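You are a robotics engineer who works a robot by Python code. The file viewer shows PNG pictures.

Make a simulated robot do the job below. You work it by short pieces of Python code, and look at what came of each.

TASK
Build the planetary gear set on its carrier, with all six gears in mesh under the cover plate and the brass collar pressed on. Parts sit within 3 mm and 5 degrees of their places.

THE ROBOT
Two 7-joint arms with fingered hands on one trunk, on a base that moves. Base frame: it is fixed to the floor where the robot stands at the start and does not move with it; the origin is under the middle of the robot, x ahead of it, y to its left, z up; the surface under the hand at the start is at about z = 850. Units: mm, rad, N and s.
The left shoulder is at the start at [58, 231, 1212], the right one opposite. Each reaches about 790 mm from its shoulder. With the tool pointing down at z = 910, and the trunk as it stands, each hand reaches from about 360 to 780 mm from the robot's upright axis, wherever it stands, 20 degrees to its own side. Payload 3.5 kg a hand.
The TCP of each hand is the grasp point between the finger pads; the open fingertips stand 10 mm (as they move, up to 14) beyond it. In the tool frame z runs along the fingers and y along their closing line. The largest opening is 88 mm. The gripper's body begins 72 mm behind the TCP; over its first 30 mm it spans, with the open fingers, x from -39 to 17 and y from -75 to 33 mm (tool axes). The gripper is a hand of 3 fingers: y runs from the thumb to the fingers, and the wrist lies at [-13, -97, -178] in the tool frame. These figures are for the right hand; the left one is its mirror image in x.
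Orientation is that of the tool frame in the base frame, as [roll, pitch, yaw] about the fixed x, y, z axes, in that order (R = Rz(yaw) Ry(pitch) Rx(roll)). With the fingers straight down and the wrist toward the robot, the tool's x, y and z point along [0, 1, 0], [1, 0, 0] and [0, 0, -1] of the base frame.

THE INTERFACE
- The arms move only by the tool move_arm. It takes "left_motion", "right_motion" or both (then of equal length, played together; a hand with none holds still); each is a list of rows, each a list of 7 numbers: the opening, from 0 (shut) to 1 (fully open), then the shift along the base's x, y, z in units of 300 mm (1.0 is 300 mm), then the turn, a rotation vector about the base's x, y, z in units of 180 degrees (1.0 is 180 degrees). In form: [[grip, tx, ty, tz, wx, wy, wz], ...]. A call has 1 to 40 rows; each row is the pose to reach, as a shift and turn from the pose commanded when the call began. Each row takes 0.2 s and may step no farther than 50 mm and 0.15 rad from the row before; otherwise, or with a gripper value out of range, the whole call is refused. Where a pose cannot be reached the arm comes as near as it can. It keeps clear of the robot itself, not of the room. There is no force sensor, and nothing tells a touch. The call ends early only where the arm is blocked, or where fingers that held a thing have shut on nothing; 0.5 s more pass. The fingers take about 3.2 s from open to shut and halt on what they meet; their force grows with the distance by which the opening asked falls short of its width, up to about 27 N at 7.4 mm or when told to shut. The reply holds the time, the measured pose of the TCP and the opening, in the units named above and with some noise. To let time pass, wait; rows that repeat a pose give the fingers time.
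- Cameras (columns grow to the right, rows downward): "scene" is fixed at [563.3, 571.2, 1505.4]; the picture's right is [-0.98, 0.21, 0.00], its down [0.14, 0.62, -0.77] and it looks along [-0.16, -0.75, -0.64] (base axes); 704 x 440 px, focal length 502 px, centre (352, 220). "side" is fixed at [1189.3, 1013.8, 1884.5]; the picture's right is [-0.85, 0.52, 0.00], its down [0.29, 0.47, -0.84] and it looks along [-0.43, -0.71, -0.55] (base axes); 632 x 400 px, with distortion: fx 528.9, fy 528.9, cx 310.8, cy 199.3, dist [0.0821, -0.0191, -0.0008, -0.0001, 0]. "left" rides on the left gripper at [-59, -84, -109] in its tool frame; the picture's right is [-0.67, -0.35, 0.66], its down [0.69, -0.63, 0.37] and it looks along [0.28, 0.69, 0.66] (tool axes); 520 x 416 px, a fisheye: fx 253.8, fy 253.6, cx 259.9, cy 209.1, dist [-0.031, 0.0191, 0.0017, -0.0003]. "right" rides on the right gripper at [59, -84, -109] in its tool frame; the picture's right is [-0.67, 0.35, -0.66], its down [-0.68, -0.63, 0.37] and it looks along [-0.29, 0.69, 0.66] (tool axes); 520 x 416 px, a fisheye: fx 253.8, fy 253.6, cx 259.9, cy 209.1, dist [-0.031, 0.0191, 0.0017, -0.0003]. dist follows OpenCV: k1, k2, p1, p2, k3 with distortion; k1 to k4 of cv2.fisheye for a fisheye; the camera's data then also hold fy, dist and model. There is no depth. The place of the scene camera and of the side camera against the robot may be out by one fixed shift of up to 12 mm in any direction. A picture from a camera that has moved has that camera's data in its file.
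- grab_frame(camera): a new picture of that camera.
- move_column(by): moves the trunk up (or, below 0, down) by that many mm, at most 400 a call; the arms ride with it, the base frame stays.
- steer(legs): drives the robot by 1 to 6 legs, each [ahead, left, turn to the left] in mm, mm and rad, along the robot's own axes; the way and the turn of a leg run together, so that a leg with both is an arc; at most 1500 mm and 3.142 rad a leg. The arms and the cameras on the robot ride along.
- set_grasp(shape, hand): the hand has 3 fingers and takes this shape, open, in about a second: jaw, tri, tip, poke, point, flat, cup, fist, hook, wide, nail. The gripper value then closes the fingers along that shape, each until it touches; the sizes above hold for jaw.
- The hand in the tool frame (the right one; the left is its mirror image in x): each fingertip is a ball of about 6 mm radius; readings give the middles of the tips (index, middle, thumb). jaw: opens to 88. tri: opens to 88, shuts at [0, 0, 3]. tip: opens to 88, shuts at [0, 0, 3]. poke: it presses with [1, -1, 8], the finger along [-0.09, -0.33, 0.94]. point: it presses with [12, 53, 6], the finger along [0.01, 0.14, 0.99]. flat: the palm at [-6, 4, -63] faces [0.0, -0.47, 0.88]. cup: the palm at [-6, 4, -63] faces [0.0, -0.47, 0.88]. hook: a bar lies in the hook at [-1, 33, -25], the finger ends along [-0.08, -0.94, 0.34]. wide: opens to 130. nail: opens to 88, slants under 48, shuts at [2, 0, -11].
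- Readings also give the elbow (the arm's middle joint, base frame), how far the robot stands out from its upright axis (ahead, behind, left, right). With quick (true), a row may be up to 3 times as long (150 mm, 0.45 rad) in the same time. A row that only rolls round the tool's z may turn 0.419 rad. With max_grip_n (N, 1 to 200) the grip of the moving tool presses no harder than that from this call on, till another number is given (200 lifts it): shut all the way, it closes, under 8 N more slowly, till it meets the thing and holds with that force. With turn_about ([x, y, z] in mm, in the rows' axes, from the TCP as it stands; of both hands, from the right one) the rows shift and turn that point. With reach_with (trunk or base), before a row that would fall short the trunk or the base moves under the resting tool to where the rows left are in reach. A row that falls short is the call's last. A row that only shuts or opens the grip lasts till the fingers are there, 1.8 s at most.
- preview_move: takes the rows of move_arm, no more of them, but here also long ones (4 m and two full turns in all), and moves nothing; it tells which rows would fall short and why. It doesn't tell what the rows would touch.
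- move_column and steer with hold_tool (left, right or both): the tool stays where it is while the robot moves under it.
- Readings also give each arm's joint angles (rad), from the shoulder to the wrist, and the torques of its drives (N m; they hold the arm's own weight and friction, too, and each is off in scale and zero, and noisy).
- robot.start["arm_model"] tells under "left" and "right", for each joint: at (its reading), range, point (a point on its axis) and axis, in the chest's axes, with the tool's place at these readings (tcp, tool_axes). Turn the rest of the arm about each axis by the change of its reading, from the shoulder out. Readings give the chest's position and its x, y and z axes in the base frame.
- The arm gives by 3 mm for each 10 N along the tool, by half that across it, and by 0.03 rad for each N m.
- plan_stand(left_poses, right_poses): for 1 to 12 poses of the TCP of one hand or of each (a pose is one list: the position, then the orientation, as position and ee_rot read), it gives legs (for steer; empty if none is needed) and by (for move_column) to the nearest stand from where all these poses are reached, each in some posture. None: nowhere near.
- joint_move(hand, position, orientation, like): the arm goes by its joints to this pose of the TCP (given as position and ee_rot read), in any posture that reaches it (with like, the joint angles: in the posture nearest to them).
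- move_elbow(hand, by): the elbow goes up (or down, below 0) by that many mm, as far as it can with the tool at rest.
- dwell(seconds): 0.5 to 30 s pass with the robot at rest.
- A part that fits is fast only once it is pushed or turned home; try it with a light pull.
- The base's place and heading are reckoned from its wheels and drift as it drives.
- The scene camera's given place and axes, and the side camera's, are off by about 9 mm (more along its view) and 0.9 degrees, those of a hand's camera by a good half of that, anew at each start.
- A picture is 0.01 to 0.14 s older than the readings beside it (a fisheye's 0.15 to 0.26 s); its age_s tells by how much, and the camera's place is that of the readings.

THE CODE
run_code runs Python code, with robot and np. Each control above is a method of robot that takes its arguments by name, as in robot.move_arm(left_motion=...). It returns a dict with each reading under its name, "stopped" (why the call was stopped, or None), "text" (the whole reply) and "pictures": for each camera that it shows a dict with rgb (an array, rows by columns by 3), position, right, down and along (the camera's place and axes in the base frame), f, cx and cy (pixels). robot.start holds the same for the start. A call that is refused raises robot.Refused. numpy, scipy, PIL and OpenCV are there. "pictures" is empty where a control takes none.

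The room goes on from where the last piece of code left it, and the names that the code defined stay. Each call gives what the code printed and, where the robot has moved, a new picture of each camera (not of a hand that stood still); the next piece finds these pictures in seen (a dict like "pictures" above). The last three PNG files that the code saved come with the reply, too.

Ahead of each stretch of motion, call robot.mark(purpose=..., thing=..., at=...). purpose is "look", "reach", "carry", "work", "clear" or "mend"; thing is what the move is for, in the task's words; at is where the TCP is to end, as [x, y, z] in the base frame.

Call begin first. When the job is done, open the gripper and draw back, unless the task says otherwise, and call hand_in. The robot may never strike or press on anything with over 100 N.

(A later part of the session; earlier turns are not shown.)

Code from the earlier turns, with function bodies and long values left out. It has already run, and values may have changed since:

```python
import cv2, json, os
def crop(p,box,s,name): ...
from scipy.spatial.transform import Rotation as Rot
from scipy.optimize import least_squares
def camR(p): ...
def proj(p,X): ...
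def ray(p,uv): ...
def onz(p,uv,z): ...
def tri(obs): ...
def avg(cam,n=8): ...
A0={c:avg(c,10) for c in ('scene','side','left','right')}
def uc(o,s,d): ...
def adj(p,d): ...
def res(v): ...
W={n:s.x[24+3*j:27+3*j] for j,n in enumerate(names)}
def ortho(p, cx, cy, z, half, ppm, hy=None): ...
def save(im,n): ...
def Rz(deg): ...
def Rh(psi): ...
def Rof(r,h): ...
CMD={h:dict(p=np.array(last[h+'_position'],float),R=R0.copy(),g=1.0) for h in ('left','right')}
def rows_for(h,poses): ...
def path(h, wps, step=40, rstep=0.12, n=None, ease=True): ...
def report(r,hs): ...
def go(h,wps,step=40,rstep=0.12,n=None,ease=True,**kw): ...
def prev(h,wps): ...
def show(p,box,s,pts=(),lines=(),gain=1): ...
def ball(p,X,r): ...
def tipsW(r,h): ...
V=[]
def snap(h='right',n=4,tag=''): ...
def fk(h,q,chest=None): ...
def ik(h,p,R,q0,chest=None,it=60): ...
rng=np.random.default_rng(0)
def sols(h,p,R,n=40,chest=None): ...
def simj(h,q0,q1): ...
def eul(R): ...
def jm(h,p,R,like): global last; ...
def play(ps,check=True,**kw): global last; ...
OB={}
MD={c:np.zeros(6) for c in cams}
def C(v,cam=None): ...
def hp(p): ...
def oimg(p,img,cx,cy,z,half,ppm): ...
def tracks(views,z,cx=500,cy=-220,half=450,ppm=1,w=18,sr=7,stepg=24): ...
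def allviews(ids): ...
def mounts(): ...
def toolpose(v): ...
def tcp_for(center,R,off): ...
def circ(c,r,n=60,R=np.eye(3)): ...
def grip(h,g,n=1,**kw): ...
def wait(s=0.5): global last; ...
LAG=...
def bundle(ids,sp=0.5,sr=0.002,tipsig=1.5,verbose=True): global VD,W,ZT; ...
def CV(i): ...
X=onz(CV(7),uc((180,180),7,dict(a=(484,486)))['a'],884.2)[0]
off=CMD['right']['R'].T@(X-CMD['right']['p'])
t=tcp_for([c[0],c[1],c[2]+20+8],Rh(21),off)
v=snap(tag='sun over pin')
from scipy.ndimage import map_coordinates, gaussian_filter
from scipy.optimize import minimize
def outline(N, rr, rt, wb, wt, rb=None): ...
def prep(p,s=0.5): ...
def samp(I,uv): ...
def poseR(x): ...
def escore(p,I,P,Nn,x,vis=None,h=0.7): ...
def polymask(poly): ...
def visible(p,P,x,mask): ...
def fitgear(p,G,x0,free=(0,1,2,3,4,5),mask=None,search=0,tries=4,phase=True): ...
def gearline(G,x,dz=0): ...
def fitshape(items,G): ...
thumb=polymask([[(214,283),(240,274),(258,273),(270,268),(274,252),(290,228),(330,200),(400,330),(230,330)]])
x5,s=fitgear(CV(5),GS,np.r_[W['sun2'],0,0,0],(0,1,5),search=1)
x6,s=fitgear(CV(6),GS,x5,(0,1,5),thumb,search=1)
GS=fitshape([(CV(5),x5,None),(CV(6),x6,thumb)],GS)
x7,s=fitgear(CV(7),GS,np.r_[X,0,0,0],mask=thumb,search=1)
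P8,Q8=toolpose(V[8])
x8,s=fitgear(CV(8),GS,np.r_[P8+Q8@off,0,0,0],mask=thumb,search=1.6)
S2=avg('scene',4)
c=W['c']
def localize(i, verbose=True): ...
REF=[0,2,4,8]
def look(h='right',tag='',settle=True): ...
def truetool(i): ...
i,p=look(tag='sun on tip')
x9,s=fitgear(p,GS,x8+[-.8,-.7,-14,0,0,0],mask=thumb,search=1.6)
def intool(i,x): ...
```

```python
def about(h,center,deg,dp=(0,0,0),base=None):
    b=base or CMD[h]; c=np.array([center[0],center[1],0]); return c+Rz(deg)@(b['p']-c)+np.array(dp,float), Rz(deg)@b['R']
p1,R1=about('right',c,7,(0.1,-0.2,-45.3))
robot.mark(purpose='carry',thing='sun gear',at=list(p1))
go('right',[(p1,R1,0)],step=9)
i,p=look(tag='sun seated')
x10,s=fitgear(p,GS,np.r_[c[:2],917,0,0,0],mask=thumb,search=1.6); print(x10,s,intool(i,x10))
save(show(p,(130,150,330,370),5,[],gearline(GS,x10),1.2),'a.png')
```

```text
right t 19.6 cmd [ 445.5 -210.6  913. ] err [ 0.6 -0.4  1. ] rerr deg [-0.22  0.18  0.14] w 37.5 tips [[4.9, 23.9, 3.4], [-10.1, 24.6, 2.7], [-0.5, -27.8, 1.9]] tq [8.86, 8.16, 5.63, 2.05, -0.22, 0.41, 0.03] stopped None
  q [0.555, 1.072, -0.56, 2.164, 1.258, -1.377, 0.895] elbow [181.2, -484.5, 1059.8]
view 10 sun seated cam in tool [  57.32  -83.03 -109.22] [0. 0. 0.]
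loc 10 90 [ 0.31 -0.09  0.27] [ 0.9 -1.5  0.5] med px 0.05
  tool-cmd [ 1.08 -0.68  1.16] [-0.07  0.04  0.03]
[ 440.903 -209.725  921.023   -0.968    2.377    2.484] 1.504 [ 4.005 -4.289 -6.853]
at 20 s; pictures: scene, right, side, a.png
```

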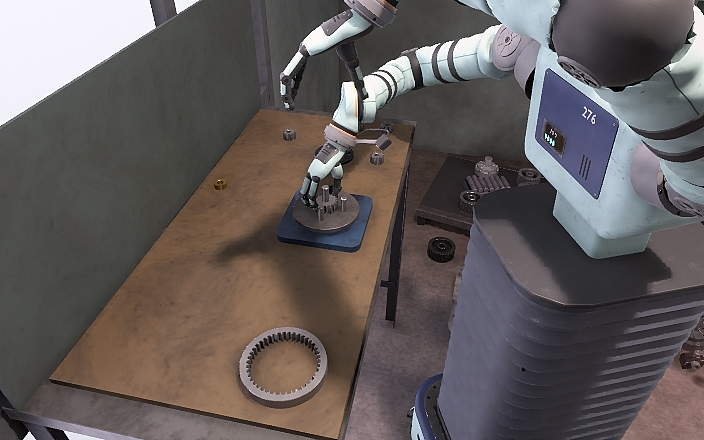

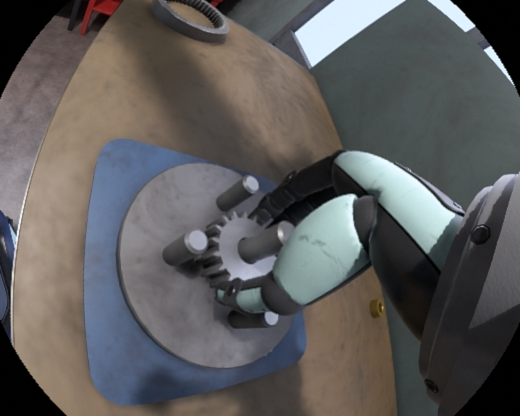

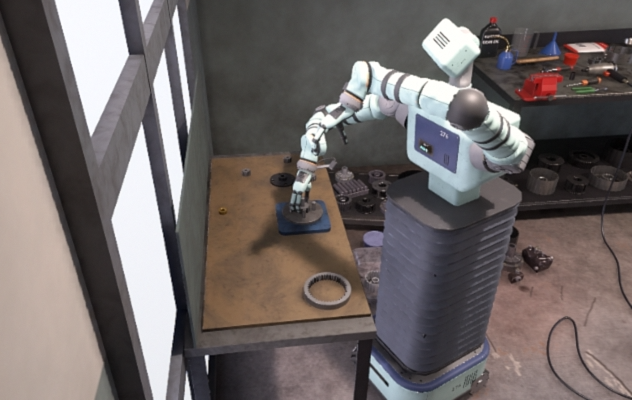

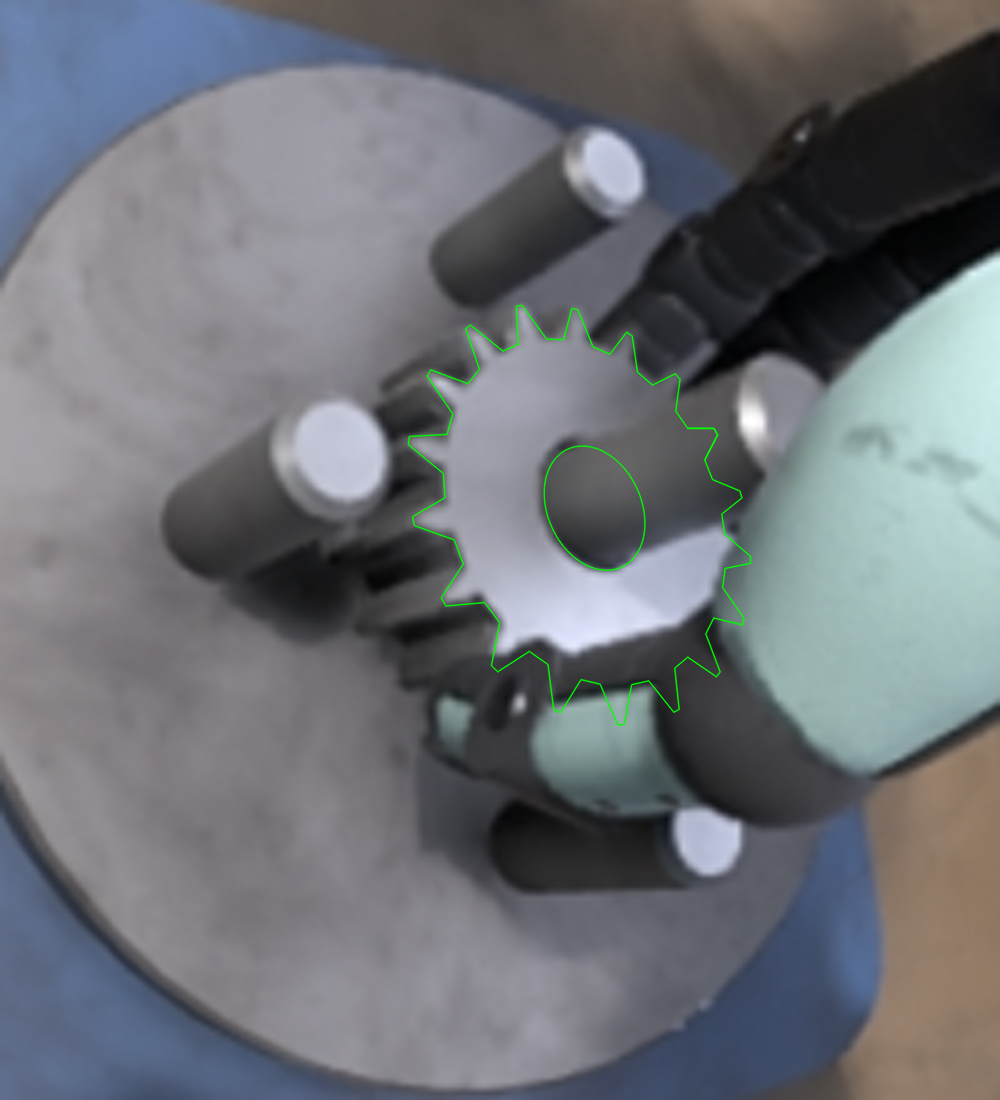

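```python
GP=(12,12.6,16.8,2.0,0.45,6.0)
XP={}; ims=[]
for n in ('pA','pB','pC','pD'):
    XP[n],s=fitgear(CV(0),GP,np.r_[W[n],0,0,0],(0,1,5),search=0.8,tries=2); print(n,XP[n],s)
    u,v_=np.round(proj(CV(0),W[n])[0]).astype(int); ims.append(show(CV(0),(u-15,v_-15,u+15,v_+15),10,[],gearline(GP,XP[n])))
save(np.hstack(ims),'b.png')
def pickpsi(x,near): a=x[5]+15+2.6; return near+((a-near+15)%30-15)
psi=pickpsi(XP['pD'],30); print(psi)
g=tcp_for(XP['pD'][:3],Rh(psi),(-1.2,-1.2,-5.0))
robot.mark(purpose='clear',thing='sun gear',at=list(CMD['right']['p']+[0,0,65]))
grip('right',0.62)
p=CMD['right']['p']
go('right',[(p+[0,0,62],None,0.62)],step=30,ease=False)
robot.mark(purpose='reach',thing='planet gear',at=list(g))
go('right',[(p+[-50,-65,72],None,0.62),(g+[0,0,38],psi,0.6)])
i,p=look(tag='above pD')
xq,s=fitgear(p,GP,XP['pD'],(0,1,5),search=2.4); print(xq,s)
save(show(p,(170,210,280,320),8,[],gearline(GP,xq),1.3),'a.png')
```

```text
pA [ 475.419 -562.523  884.366    0.       0.       7.781] 1.282
pB [ 293.431 -569.934  884.315    0.       0.       2.201] 1.806
pC [ 219.799 -547.006  884.422    0.       0.       6.379] 1.907
pD [ 284.365 -406.888  884.42     0.       0.      28.091] 2.394
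15.691061070787164
right t 21.3 cmd [ 445.5 -210.6  913. ] err [ 0.7 -0.8  0.8] rerr deg [-0.22  0.05 -0.09] w 55.0 tips [[5.1, 34.1, 2.7], [-8.7, 33.2, 4.2], [-1.4, -35.1, 3.0]] tq [8.0, 7.68, 5.34, 1.91, -0.17, 0.38, 0.06] stopped None
  q [0.555, 1.073, -0.56, 2.162, 1.257, -1.375, 0.894] elbow [181.2, -484.5, 1059.8]
right t 22.3 cmd [ 445.5 -210.6  975. ] err [-1.1 -0.7  0.6] rerr deg [-0.22  0.05 -0.09] w 55.0 tips [[5.1, 34.1, 2.7], [-8.7, 33.2, 4.2], [0.3, -34.8, 2.9]] tq [8.42, 7.89, 5.48, 0.66, -0.14, 0.37, 0.02] stopped None
  q [0.688, 1.166, -0.524, 2.224, 1.452, -1.475, 0.988] elbow [193.0, -492.5, 1099.1]
right t 25.0 cmd [ 285.2 -405.4  917.4] err [ 2.4  1.5 -1.8] rerr deg [-0.06  0.02  0.13] w 53.7 tips [[4.9, 32.9, 3.1], [-8.7, 33.2, 4.2], [0.3, -33.0, 3.2]] tq [-0.31, 8.3, 5.24, 1.68, 0.01, 0.34, 0.06] stopped None
  q [-0.698, 1.147, 0.511, 2.358, 1.449, -1.051, 0.37] elbow [-84.3, -512.2, 1112.8]
view 11 above pD cam in tool [  57.82  -84.16 -109.51] [0. 0. 0.]
loc 11 37 [0.43 1.41 0.62] [ 0.2 -2.5  0.1] med px 0.06
  tool-cmd [ 2.14  2.06 -0.65] [-0.12 -0.07 -0.05]
[ 284.019 -406.632  884.42     0.       0.      28.317] 2.002
at 26 s; pictures: scene, right, side, b.png, a.png
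```

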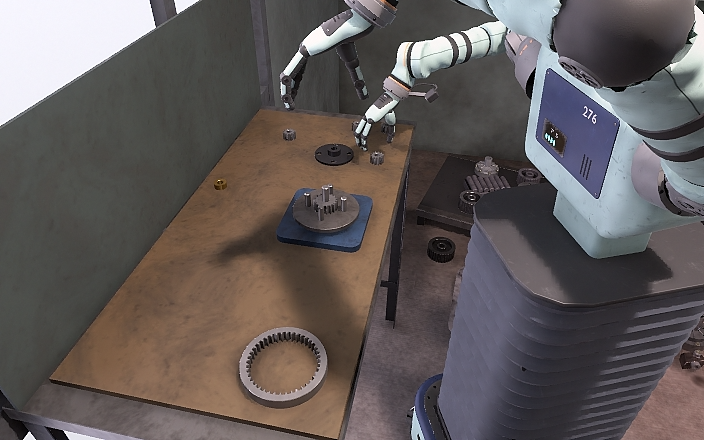

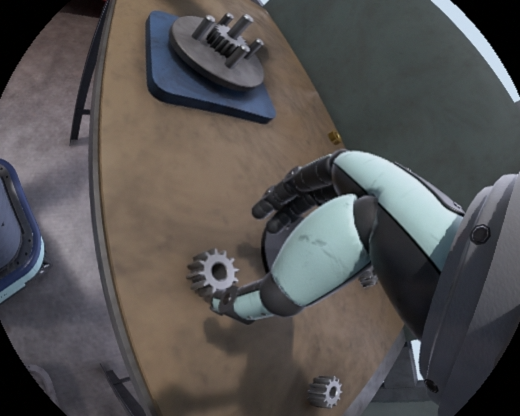

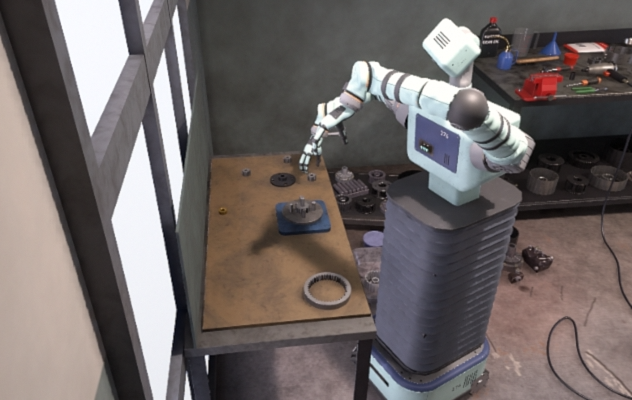

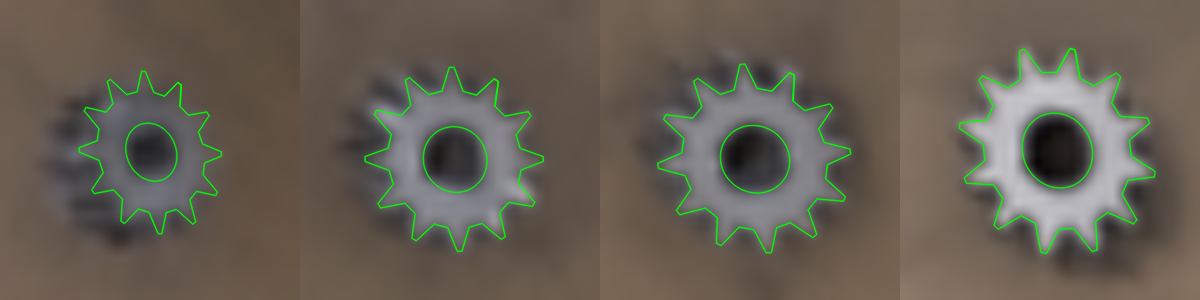

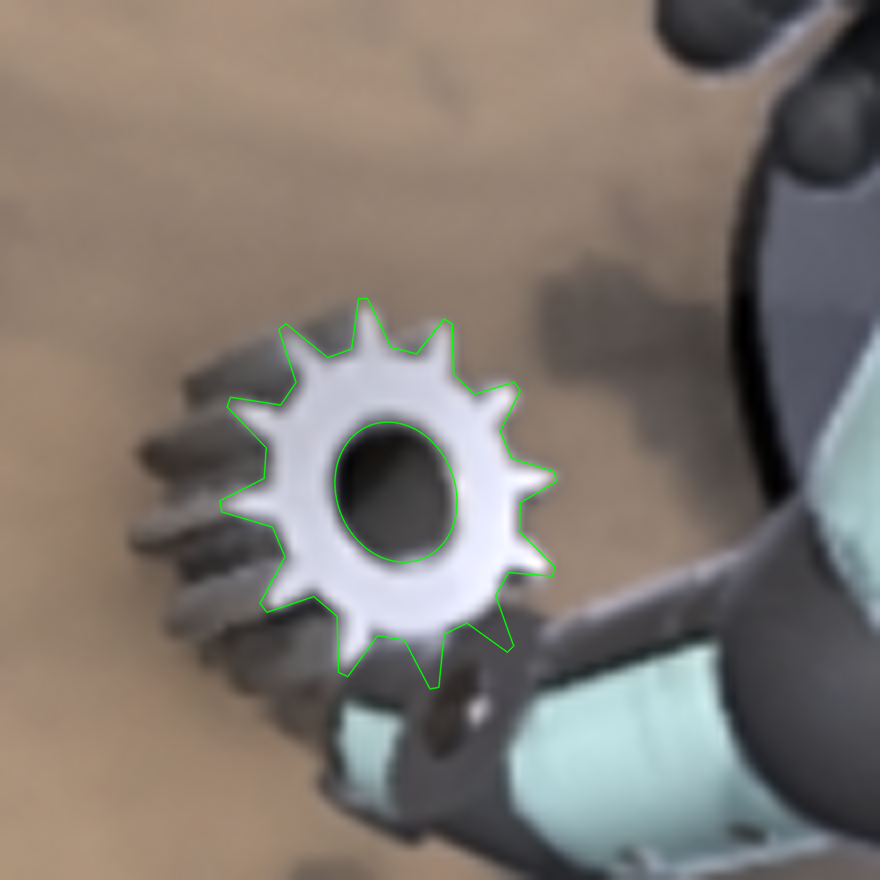

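```python
thumbO=polymask([[(205,300),(212,291),(224,288),(236,286),(262,277),(272,262),(276,248),(290,228),(330,200),(400,330),(215,330)]])
xq,s=fitgear(p,GP,xq,(0,1,5),thumbO,phase=False)
GP=fitshape([(p,xq,thumbO)],GP); print(GP)
xq,s=fitgear(p,GP,xq,(0,1,5),thumbO,phase=False); print(xq,fitgear(p,GP,xq,mask=thumbO,phase=False)); HOV=[(p,xq,thumbO)]
REF.append(i)
e=truetool(i)[0]-CMD['right']['p']
psi=pickpsi(xq,16); g=tcp_for(xq[:3],Rh(psi),(-1.2,-1.2,-5.0))-0.7*e
robot.mark(purpose='reach',thing='planet gear',at=list(g))
go('right',[(g+[0,0,18],psi,0.6),(g,psi,0.6)],step=13)
grip('right',0.0,max_grip_n=16)
i,p=look(tag='pD gripped',settle=False)
xg,s=fitgear(p,GP,xq,mask=thumb,search=3.2); print(xg,s,intool(i,xg))
save(show(p,(195,195,305,305),8,[],gearline(GP,xg),1.3),'a.png')
```

```text
(12, 12.08, 16.63, 1.72, 0.42, 5.97)
[ 284.004 -406.696  884.42     0.       0.      28.343] (array([ 284.29 , -406.805,  883.94 ,    0.471,   -0.743,   28.413]), np.float64(2.189))
right t 26.7 cmd [ 283.3 -406.7  879.9] err [ 1.2 -0.1  0.4] rerr deg [-0.06  0.02 -0.12] w 53.7 tips [[4.9, 32.9, 3.1], [-8.7, 33.2, 4.2], [0.3, -33.0, 3.2]] tq [-0.6, 7.87, 4.86, 1.82, -0.04, 0.42, 0.08] stopped None
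  q [-0.653, 1.073, 0.389, 2.307, 1.354, -1.011, 0.3] elbow [-87.4, -499.0, 1089.2]
right t 28.6 cmd [ 283.3 -406.7  879.9] err [ 0.6  0.5 -0.4] rerr deg [-0.06  0.02 -0.12] w 25.3 tips [[5.6, 15.2, 2.9], [-9.1, 16.7, 3.4], [-0.6, -21.5, 2.1]] tq [-1.15, 8.08, 4.73, 1.83, 0.07, 0.38, 0.03] stopped None
  q [-0.654, 1.073, 0.389, 2.306, 1.356, -1.009, 0.297] elbow [-87.4, -499.0, 1089.2]
view 12 pD gripped cam in tool [  57.09  -82.7  -108.91] [0. 0. 0.]
loc 12 25 [-0.43  1.13  0.73] [ 2.2 -1.5  0.4] med px 0.06
  tool-cmd [0.87 0.66 0.04] [ 0.04 -0.08 -0.28]
[ 284.03  -408.197  882.181   -0.164   -1.897   22.334] 2.123 [-2.07  -0.76  -2.272]
at 29 s; pictures: scene, right, side, a.png
```

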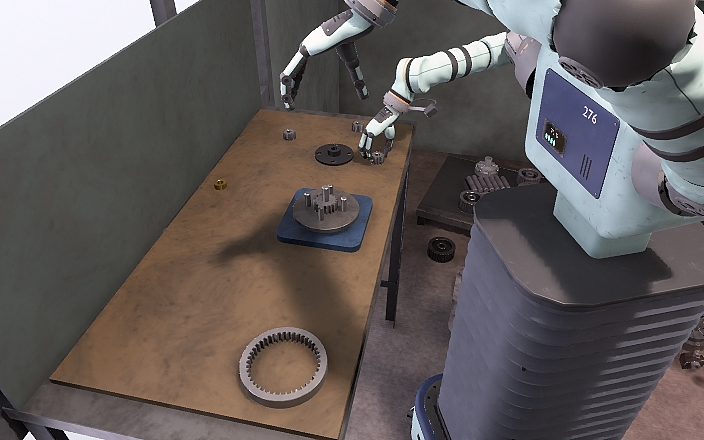

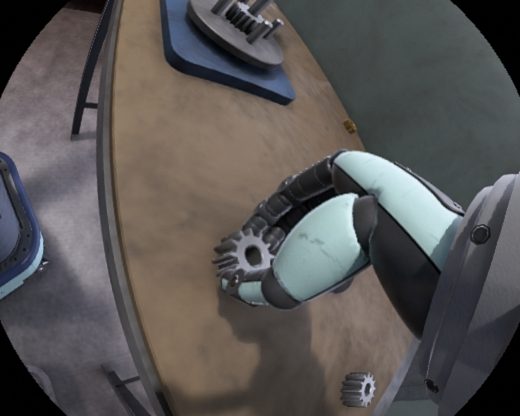

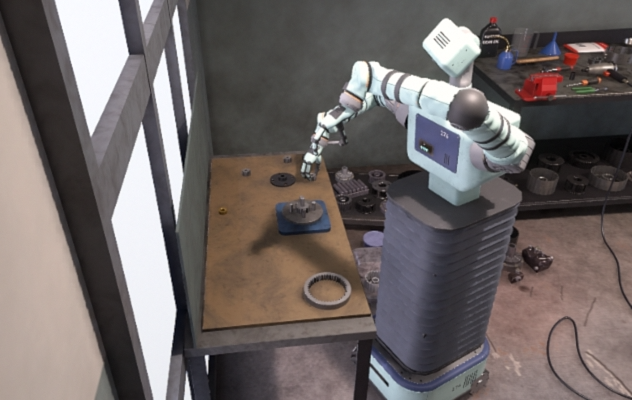

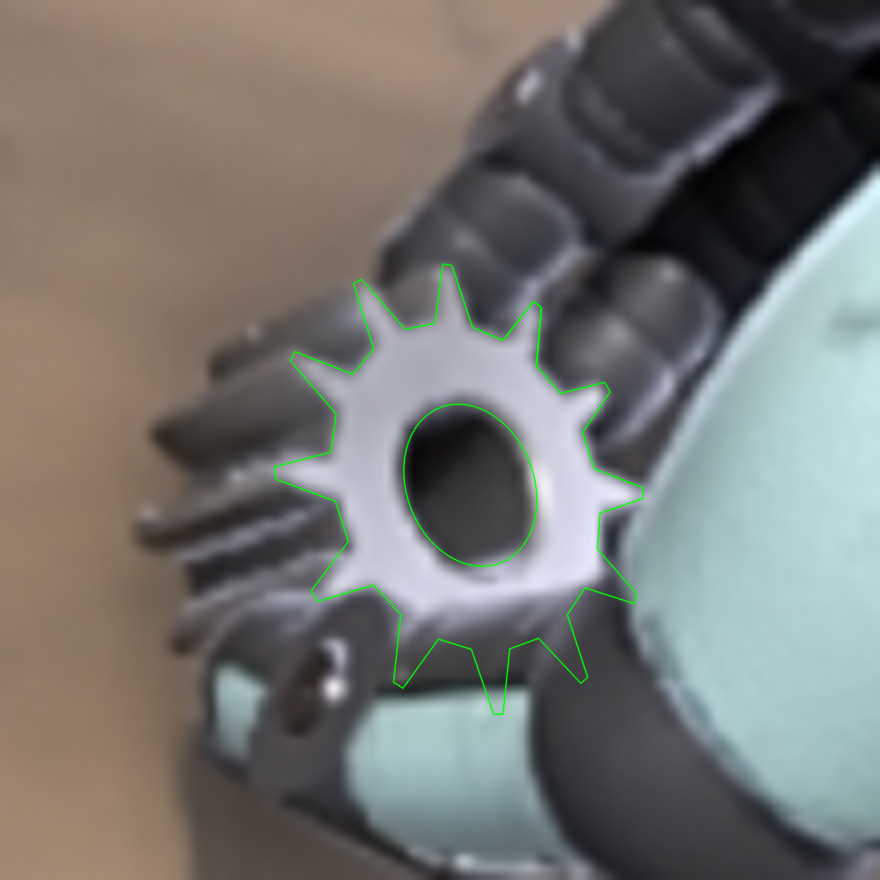

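```python
thumbP=polymask([[(215,280),(226,268),(243,267),(247,271),(258,268),(270,265),(272,253),(290,226),(330,200),(400,330),(225,330)]])
print(fitgear(p,GP,xg,mask=thumbP,phase=False))
def slide(p,x,z):
    d=x[:3]-p['position']; y=np.array(x,float); y[:3]=p['position']+d*(z-p['position'][2])/d[2]; return y
y=slide(p,xg,884.4); y[3:5]=0
xg,s=fitgear(p,GP,y,(0,1,5),thumbP,phase=False); print(xg,s); offP=intool(i,xg); print(offP); ig=i
ANG={'xp':-24.4,'yp':65.6,'xm':155.6,'ym':245.6}; MID={'xp':58,'xm':74,'ym':-32,'yp':-15}
def meshphase(pin,a_s): th=ANG[pin]; return (th+180+(180-(a_s-th)*18)/12)%30
def heading(R): return np.degrees(np.arctan2(R[1,1],R[0,1]))
def wrap(a,m): return (a+m/2)%m-m/2
def placepsi(pin,a_s,a_p,psi0): return MID[pin]+wrap(psi0+meshphase(pin,a_s)-a_p-MID[pin],30)
a_s=2.8; pin='xp'
psi2=placepsi(pin,a_s,xg[5],psi); print('psi2',psi2)
t=tcp_for(W[pin]+[0,0,28],Rh(psi2),offP); p0=CMD['right']['p']
robot.mark(purpose='carry',thing='planet gear',at=list(t-[0,0,39]))
go('right',[(p0+[0,0,28],None,0),(p0+[50,50,85],psi+0.25*(psi2-psi),0),(t+[-8,-35,26],psi2,0),(t,psi2,0)],step=36)
i,p=look(tag='pD over xp')
P_,Q_=truetool(i); y=np.r_[P_+Q_@offP,0,0,xg[5]+psi2-psi]
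xh,s=fitgear(p,GP,y,(0,1,5),thumbP,search=1.6); print('pred',y,'fit',xh,s); print(fitgear(p,GP,xh,mask=thumbP,phase=False)); print(fitgear(p,GP,xh,(0,1,3,4,5),mask=thumbP,phase=False)); print(W[pin])
save(show(p,(110,150,310,350),6,[],gearline(GP,xh)+gearline(GS,np.r_[c[:2],917.3,0,0,a_s])+[circ(W[n],4) for n in ANG]+[circ(c,5)],1.3),'a.png')
save(np.hstack([show(V[k],(205,215,285,295),8,gain=1.3) for k in (ig,i)]),'b.png')
```

```text
(array([ 284.027, -408.197,  882.2  ,   -0.226,   -1.82 ,   22.345]), np.float64(2.116))
[ 282.12  -407.618  884.4      0.       0.      22.195] 2.115
[-0.996 -2.44  -4.494]
psi2 63.547196100775565
right t 31.6 cmd [ 478.  -222.2  951.5] err [ 0.6 -0.9  1.4] rerr deg [ 0.05  0.17 -0.05] w 22.9 tips [[5.2, 14.3, 3.3], [-9.7, 16.8, 4.6], [-0.6, -21.5, 2.1]] tq [9.68, 9.21, 6.4, 1.52, 0.16, 0.56, 0.03] stopped None
  q [0.744, 1.101, -0.55, 1.843, 1.916, -1.358, -0.044] elbow [212.2, -476.8, 1088.5]
view 13 pD over xp cam in tool [  56.18  -83.77 -108.28] [0. 0. 0.]
loc 13 56 [-0.01  1.56 -0.14] [ 1.8 -1.8 -0.1] med px 0.08
  tool-cmd [ 2.22 -0.32  0.6 ] [ 0.34  0.07 -0.01]
pred [ 479.984 -225.146  956.581    0.       0.      69.8  ] fit [ 479.882 -225.683  956.581    0.       0.      10.601] 2.376
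(array([ 478.705, -226.436,  958.048,    0.739,    2.226,   11.145]), np.float64(2.392))
(array([ 479.783, -225.752,  956.581,    1.424,    1.563,   11.087]), np.float64(2.388))
[ 477.759 -224.795  928.001]
at 32 s; pictures: scene, right, side, a.png, b.png
```

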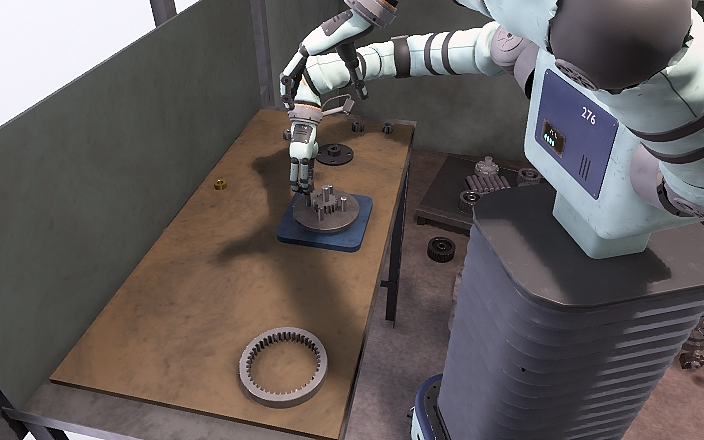

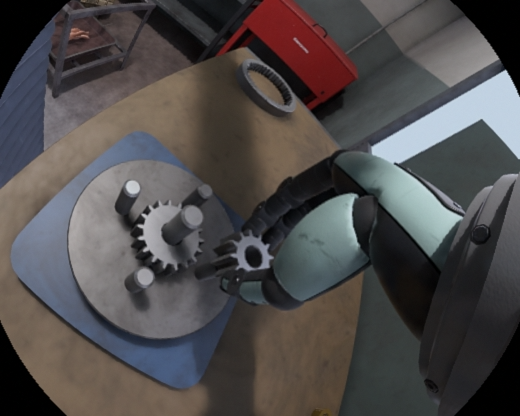

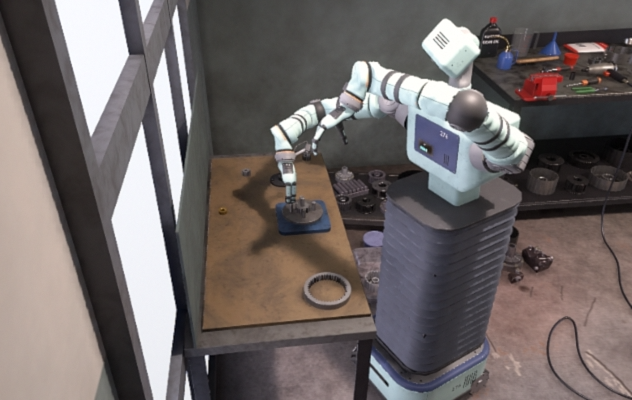

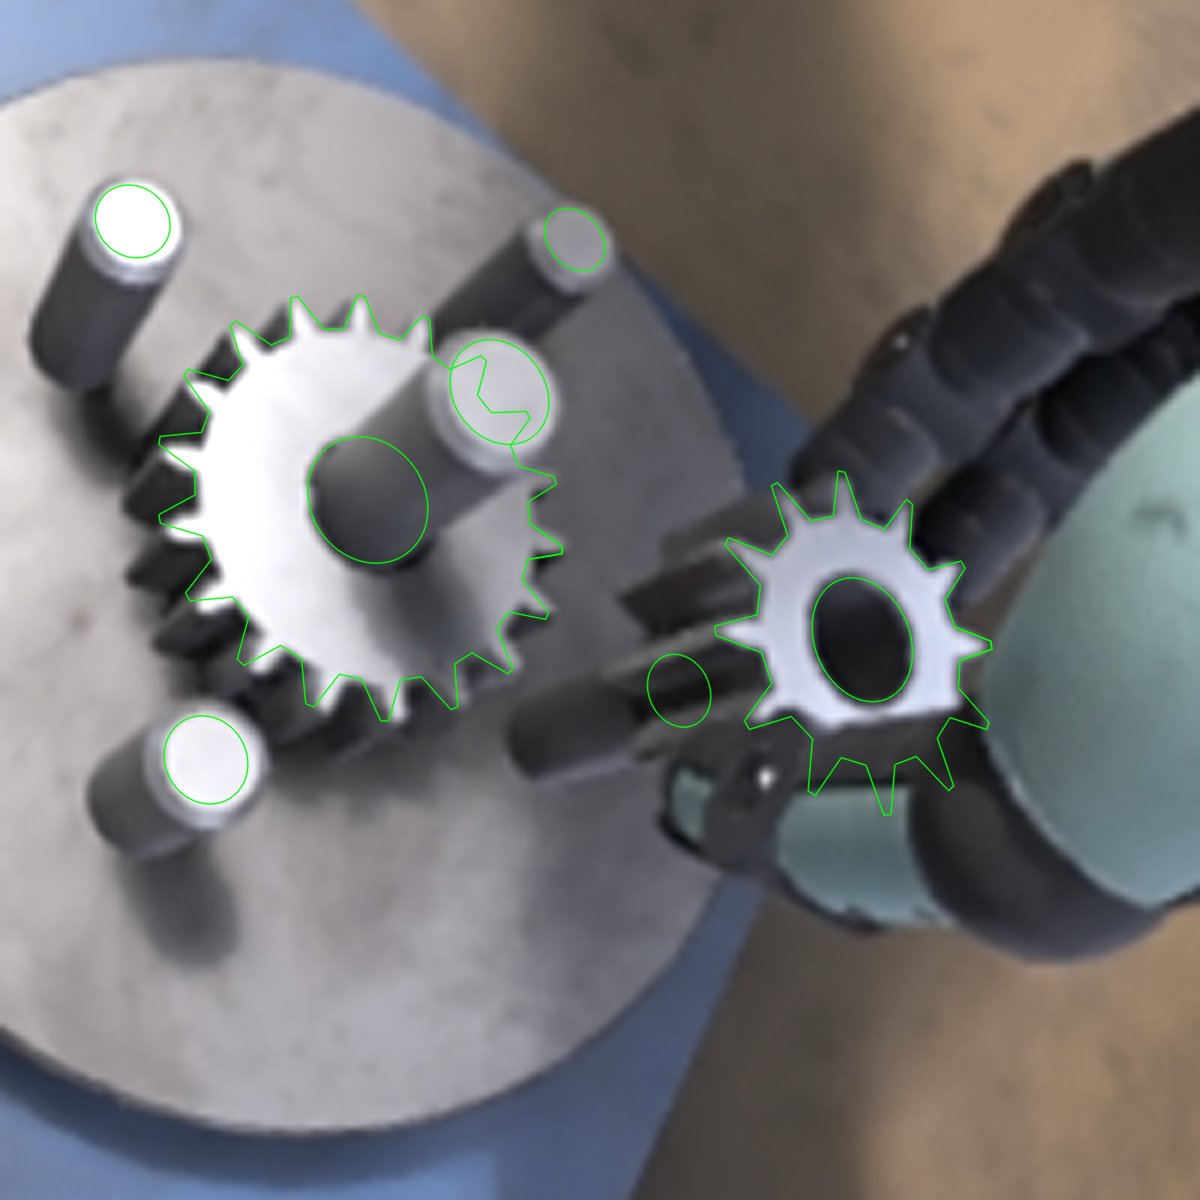

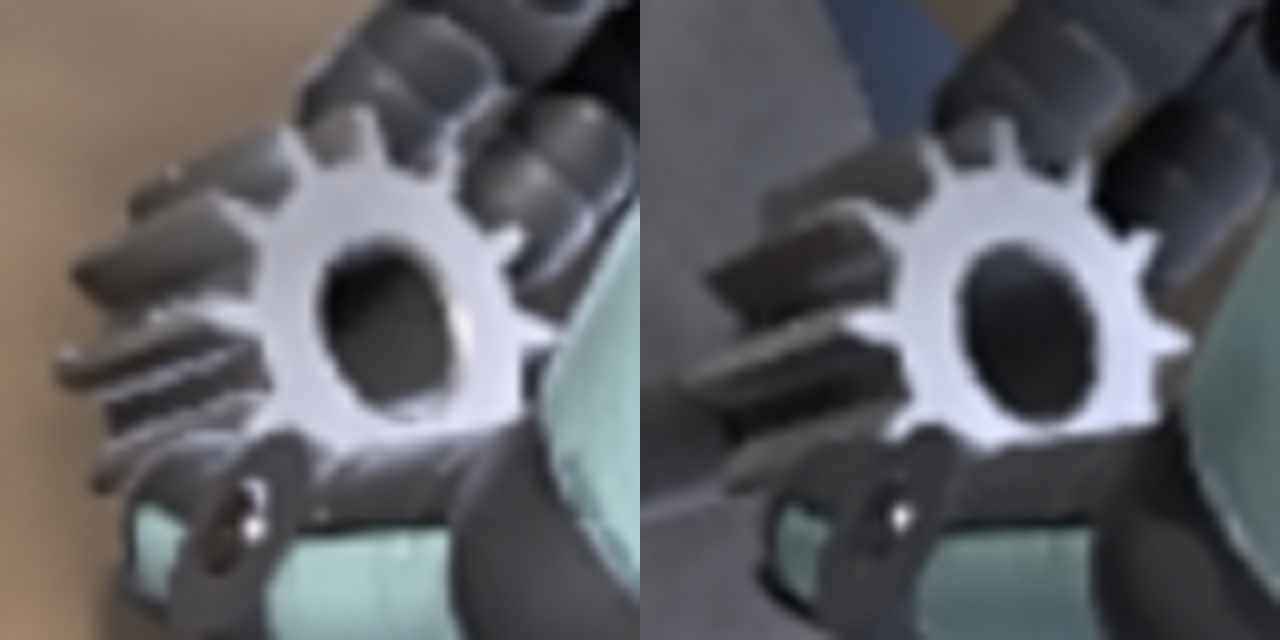

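```python
def fitcircle(p,X,r,mask=None,arc=None,search=0.0):
    a=np.arange(48)*2*np.pi/48; Nn=np.c_[np.cos(a),np.sin(a),0*a]; I=prep(p); x=np.r_[X,0,0,0]; vis=visible(p,Nn*r,x,mask)
    f=lambda u:-escore(p,I,Nn*(r+u[2]),Nn,x+[u[0],u[1],0,0,0,0],vis)
    u0=min([np.array([dx,dy,0]) for dx in np.arange(-search,search+.01,.5) for dy in np.arange(-search,search+.01,.5)],key=f)
    s=minimize(f,u0,method='Nelder-Mead',options=dict(initial_simplex=np.vstack([u0,u0+.25*np.eye(3)]),xatol=.005))
    return np.array(X)+[s.x[0],s.x[1],0],r+s.x[2],-s.fun
def pinobs(i,ns,store=True):
    p=CV(i); out=[]
    for n in ns:
        X,r,s=fitcircle(p,W[n],5.2 if n=='c' else 4.2); print('  pin',n,(X-W[n])[:2].round(2),round(r,2),round(s,2)); out.append(X-W[n])
        if store: OB.setdefault(i,{})[n]=proj(p,X)[0]
    return np.array(out)
pinobs(13,['xm','yp','ym','c'],False)
OB[13]=uc((110,150),6,dict(xm=(135,221),yp=(577,239),c=(501,391),ym=(209,760)))
OB[9]=uc((130,180),6,dict(yp=(465,187),xm=(211,535),ym=(604,832)))
OB[10]=uc((130,150),5,dict(yp=(610,169),xm=(339,452)))
OB[11]={'pD':proj(CV(11),xq[:3])[0]}
TR=tracks({**{k:CV(k) for k in range(14)},'scene':C(A0['scene'],'scene')},863.9); bundle(range(14),0.6,0.0018)
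c=W['c']; p=CV(13)
GS0=GS[:5]+(None,); GP0=GP[:5]+(None,)
def cylmask(p,X,r,z0):
    q=proj(p,np.vstack([circ(X,r),circ([X[0],X[1],z0],r)])); return polymask([cv2.convexHull(np.round(q).astype(np.int32))[:,0]])
def pinsmask(p): return np.max([cylmask(p,W[n],7.5 if n=='c' else 6.3,917) for n in ('c','xp','xm','yp','ym')],0)
xs,s=fitgear(p,GS0,np.r_[c[:2],917.3,0,0,3],(0,1,2,5),pinsmask(p)); print('sun',xs,s,c)
```

```text
pin xm [ 0.55 -0.08] 4.51 2.2
  pin yp [0.73 0.09] 4.58 1.48
  pin ym [0.64 0.5 ] 4.88 2.04
  pin c [0.36 0.1 ] 5.7 1.82
cost 184.59805571572858 ZT 862.1660258122338 1.1014401189748508 pin r 37.401538665839816 ang -24.244810451688434
[[ -6.152   6.364 -17.813  12.315   8.784  -5.552]
 [  6.868   1.445  -5.516  -1.711  12.56   -1.797]
 [  4.392  -6.86   -1.364  -4.284  -4.714   0.764]
 [  4.002   1.87    4.417  -2.821  -7.957   8.291]]
sd right [0.637 0.568 1.067 1.019 0.806 1.076]
0 [ 0.01 -0.46  0.02] [0.6 1.4 1.9] [0.12, (202, 0.04)]
1 [ 0.05 -0.24  0.01] [ 0.4 -0.   0.4] [0.24, (162, 0.05)]
2 [ 0.7  -0.48 -1.15] [0.4 1.5 0.5] [0.21, (167, 0.03)]
3 [ 0.52  0.72 -0.55] [-2.5  9.8  0. ] [0.19, (114, 0.03)]
4 [ 0.44  0.   -0.79] [-1.4  1.  -1.7] [0.23, (157, 0.03)]
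5 [ 0.1   0.92 -0.01] [ 0.9 -0.9 -1.9] [0.1, (88, 0.03)]
6 [-0.48  0.93  7.46] [0.9 2.  0.8] [0.08, (78, 0.03)]
7 [ 0.14 -0.1  -0.05] [0.5 0.9 0.2] [(78, 0.03)]
8 [-0.56 -0.1  -0.24] [ 0.2 -0.9 -1.2] [0.16, (118, 0.03)]
9 [ 0.54 -0.26  0.09] [-0.1  0.3 -1.8] [0.25, (119, 0.04)]
10 [-0.06 -0.28 -0.13] [ 0.2 -1.1  0.1] [0.13, (89, 0.04)]
11 [0.29 0.4  0.47] [ 0.3 -1.2  0.6] [0.06, (34, 0.05)]
12 [-0.49  0.37  0.37] [ 0.6 -0.7  0.8] [(23, 0.03)]
13 [ 0.07  0.2  -0.36] [ 0.8 -1.3 -0.2] [0.13, (56, 0.06)]
{'scene': [0.19, (235, 0.03)], 'side': [0.27], ('tip', 16): array([0.6, 0.4]), ('tip', 17): array([-0.1,  0.3])}
{'sun': [634.8, -217.6, 882.5], 'col': [655.0, -378.6, 874.9], 'c': [445.2, -209.8, 947.8], 'yp': [460.5, -175.7, 926.5], 'xp': [479.3, -225.1, 926.5], 'xm': [411.1, -194.4, 926.5], 'ym': [429.8, -243.9, 926.5], 'hub': [381.5, -457.0, 881.9], 'h2': [389.9, -420.7, 867.9], 'h1': [418.5, -465.7, 868.0], 'h4': [371.5, -494.0, 868.9], 'h3': [345.3, -449.3, 868.5], 'pA': [477.6, -563.9, 882.6], 'pD': [285.8, -408.0, 882.6], 'pB': [295.4, -570.6, 882.5], 'pC': [222.0, -548.2, 882.6], 'sun2': [662.2, -164.3, 882.6], 'ring': [569.9, 131.8, 882.6]}
sun [ 445.294 -210.32   916.588    0.       0.       5.042] 2.351 [ 445.153 -209.769  947.79 ]
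at 32 s; pictures: none, as the robot has not moved
```

```python
ZG=W['pD'][2]; ZS=916.0; REF=[0,2,4,8,11,13,5]
pg=CV(12); y=np.r_[tri([(pg,(253.5,255.5))]+[(dict(position=np.array([0,0,0.]),right=[1,0,0],down=[0,1,0],along=[0,0,1],f=1,cx=0,cy=0),(0,0))])[0]*0+onz(pg,(253.5,255.5),ZG)[0],0,0,22]
xg,s=fitgear(pg,GP,y,(0,1,5),thumbP,phase=False); offP=intool(12,xg); print(xg,offP)
def inhand(i,off,a,G=None,mask=None,phase=False):
    G=G or GP; mask=thumbP if mask is None else mask
    p=CV(i); P_,Q_=truetool(i); y=np.r_[P_+Q_@off,0,0,a]
    x,s=fitgear(p,G,y,(0,1,5),mask,search=1.6,phase=True); x2,s2=fitgear(p,G,x,(0,1,3,4,5),mask,phase=False); x3,s3=fitgear(p,G,x2,mask=mask,phase=False)
    print('pred',y[:3].round(2),'\n flat',x.round(2),s,'\n tilt',x2.round(2),s2,'\n free',x3.round(2),s3); return x2
xh=inhand(13,offP+[0,0,.3],10); a_s=xs[5]
da=wrap(meshphase(pin,a_s)-xh[5],30); bot=xh[:3]+0.6*poseR(xh)@[0,0,-20]+0.4*np.array([0,0,-20]); d=W[pin]-bot; print('da',da,'d',d)
p1,R1=about('right',bot,da,(d[0],d[1],d[2]+3)); p2=p1+[0,0,-9]
robot.mark(purpose='carry',thing='planet gear',at=list(p2-[0,0,24]))
go('right',[(p1,R1,0),(p2,R1,0)],step=4.5)
i,p=look(tag='pD on tip'); xh=inhand(i,offP+[0,0,.3],xh[5]+da); print(W[pin])
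xs,s=fitgear(p,GS0,xs,(0,1,5),pinsmask(p),phase=False); print('sun',xs,s,'want',meshphase(pin,xs[5]))
save(show(p,(130,170,310,330),7,[],gearline(GP,xh)+gearline(GS,xs)+[circ(W[n],4.5) for n in ANG]+[circ(c,5.5)],1.3),'a.png')
```

```text
[ 283.952 -408.783  882.571    0.       0.      22.378] [-2.061 -0.822 -2.944]
pred [ 481.53 -225.36  954.52] 
 flat [ 481.64 -225.74  954.52    0.      0.     10.52] 2.368 
 tilt [ 481.56 -225.8   954.52    1.5     1.21   11.12] 2.381 
 free [ 479.97 -226.8   956.63    0.76    2.23   11.25] 2.391
da -4.680012854827805 d [-2.05   0.362 -8.027]
right t 33.3 cmd [ 476.2 -221.5  937.5] err [-0.2  0.3  1.3] rerr deg [ 0.22 -0.26  0.04] w 22.3 tips [[5.6, 14.3, 2.7], [-8.9, 17.3, 3.8], [-1.0, -20.8, 1.9]] tq [9.34, 7.9, 5.9, 1.9, 0.28, 0.61, 0.06] stopped None
  q [0.7, 1.103, -0.555, 1.883, 1.806, -1.292, 0.035] elbow [204.8, -479.0, 1084.1]
view 14 pD on tip cam in tool [  57.14  -83.6  -109.98] [0. 0. 0.]
loc 14 63 [ 0.31 -0.68 -1.65] [ 1.7 -2.4 -3. ] med px 0.09
  tool-cmd [ 0.78 -0.93  0.41] [ 0.25 -0.33 -0.01]
pred [ 478.29 -224.25  940.54] 
 flat [ 478.45 -224.73  940.54    0.      0.      9.55] 2.346 
 tilt [ 478.43 -224.72  940.54    0.18   -0.42    9.5 ] 2.349 
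 free [ 477.37 -225.26  941.85   -0.27    0.23    9.56] 2.353
[ 479.255 -225.128  926.496]
sun [ 445.041 -209.939  916.588    0.       0.       4.909] 2.238 want 6.6364366007634175
at 34 s; pictures: scene, right, side, a.png
```

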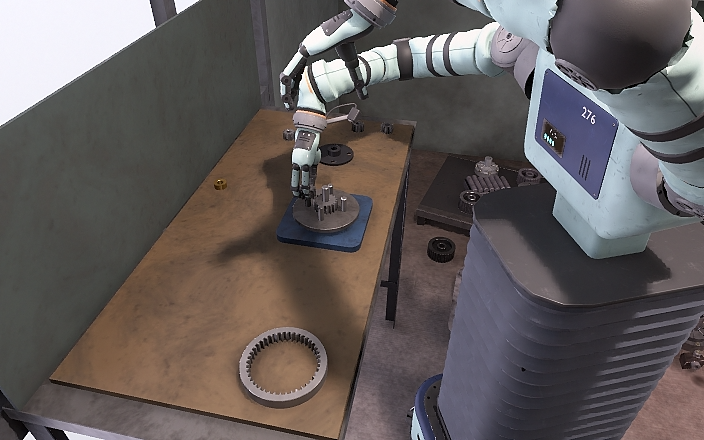

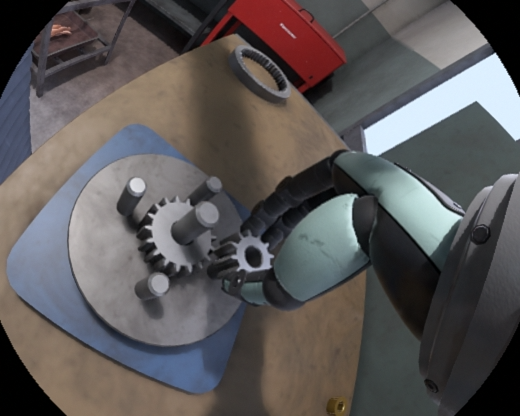

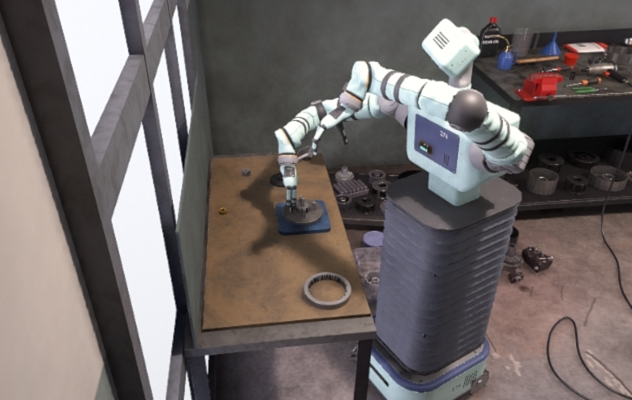

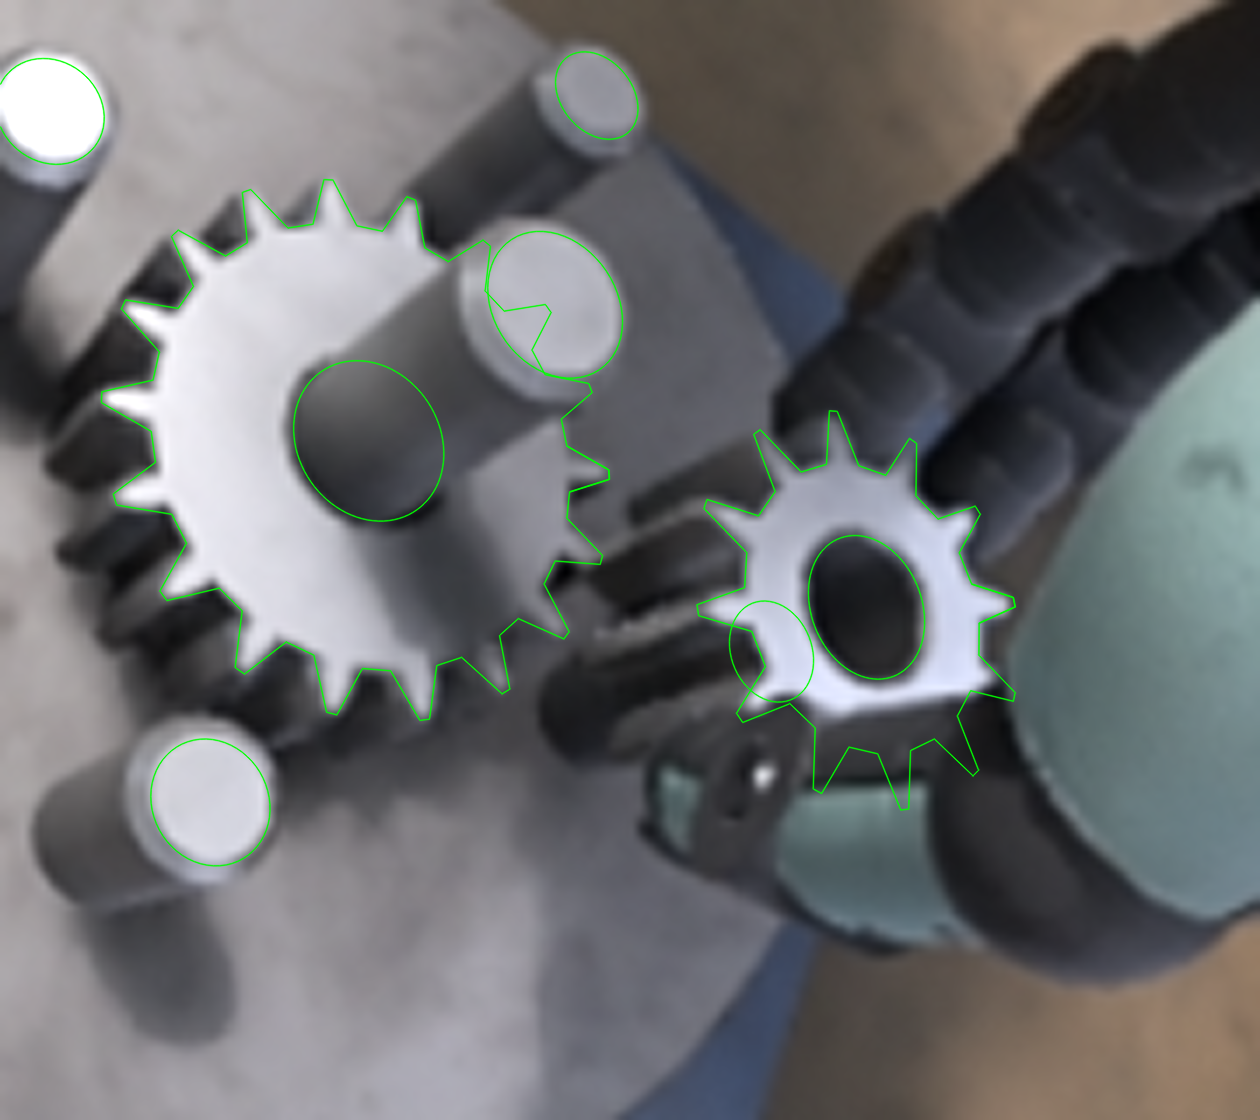

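```python
p1,R1=about('right',W[pin],-2.6,(0.5,-0.2,-4)); p2=p1+[0,0,-20.2]
robot.mark(purpose='carry',thing='planet gear',at=list(p2))
go('right',[(p1,R1,0),(p2,R1,0)],step=5)
i,p=look(tag='pD seated')
m=np.maximum(thumbP,pinsmask(p))
xh,s=fitgear(p,GP0,np.r_[W[pin][:2],ZS,0,0,7],(2,5),m); print(xh,s)
save(show(p,(130,170,310,330),7,[],gearline(GP0,xh)+[circ(W[n],4.5) for n in ANG]+[circ(c,5.5)],1.3),'a.png')
```

```text
right t 35.3 cmd [ 476.9 -221.6  913.3] err [ 0.   0.  -0.1] rerr deg [-0.14 -0.04  0.18] w 22.9 tips [[5.6, 14.3, 2.7], [-9.5, 16.2, 3.6], [-0.3, -21.4, 1.5]] tq [8.75, 6.95, 5.15, 2.54, 0.62, 0.79, 0.12] stopped None
  q [0.665, 1.075, -0.574, 1.876, 1.717, -1.25, 0.059] elbow [200.8, -478.8, 1070.7]
view 15 pD seated cam in tool [  57.92  -83.85 -110.68] [0. 0. 0.]
loc 15 63 [ 0.91 -0.2  -0.5 ] [-0.5 -2.5 -2. ] med px 0.07
  tool-cmd [ 0.76 -0.7   1.01] [-0.09 -0.13  0.09]
[ 475.341 -226.625  920.63     0.       0.       4.042] 2.082
at 36 s; pictures: scene, right, side, a.png
```

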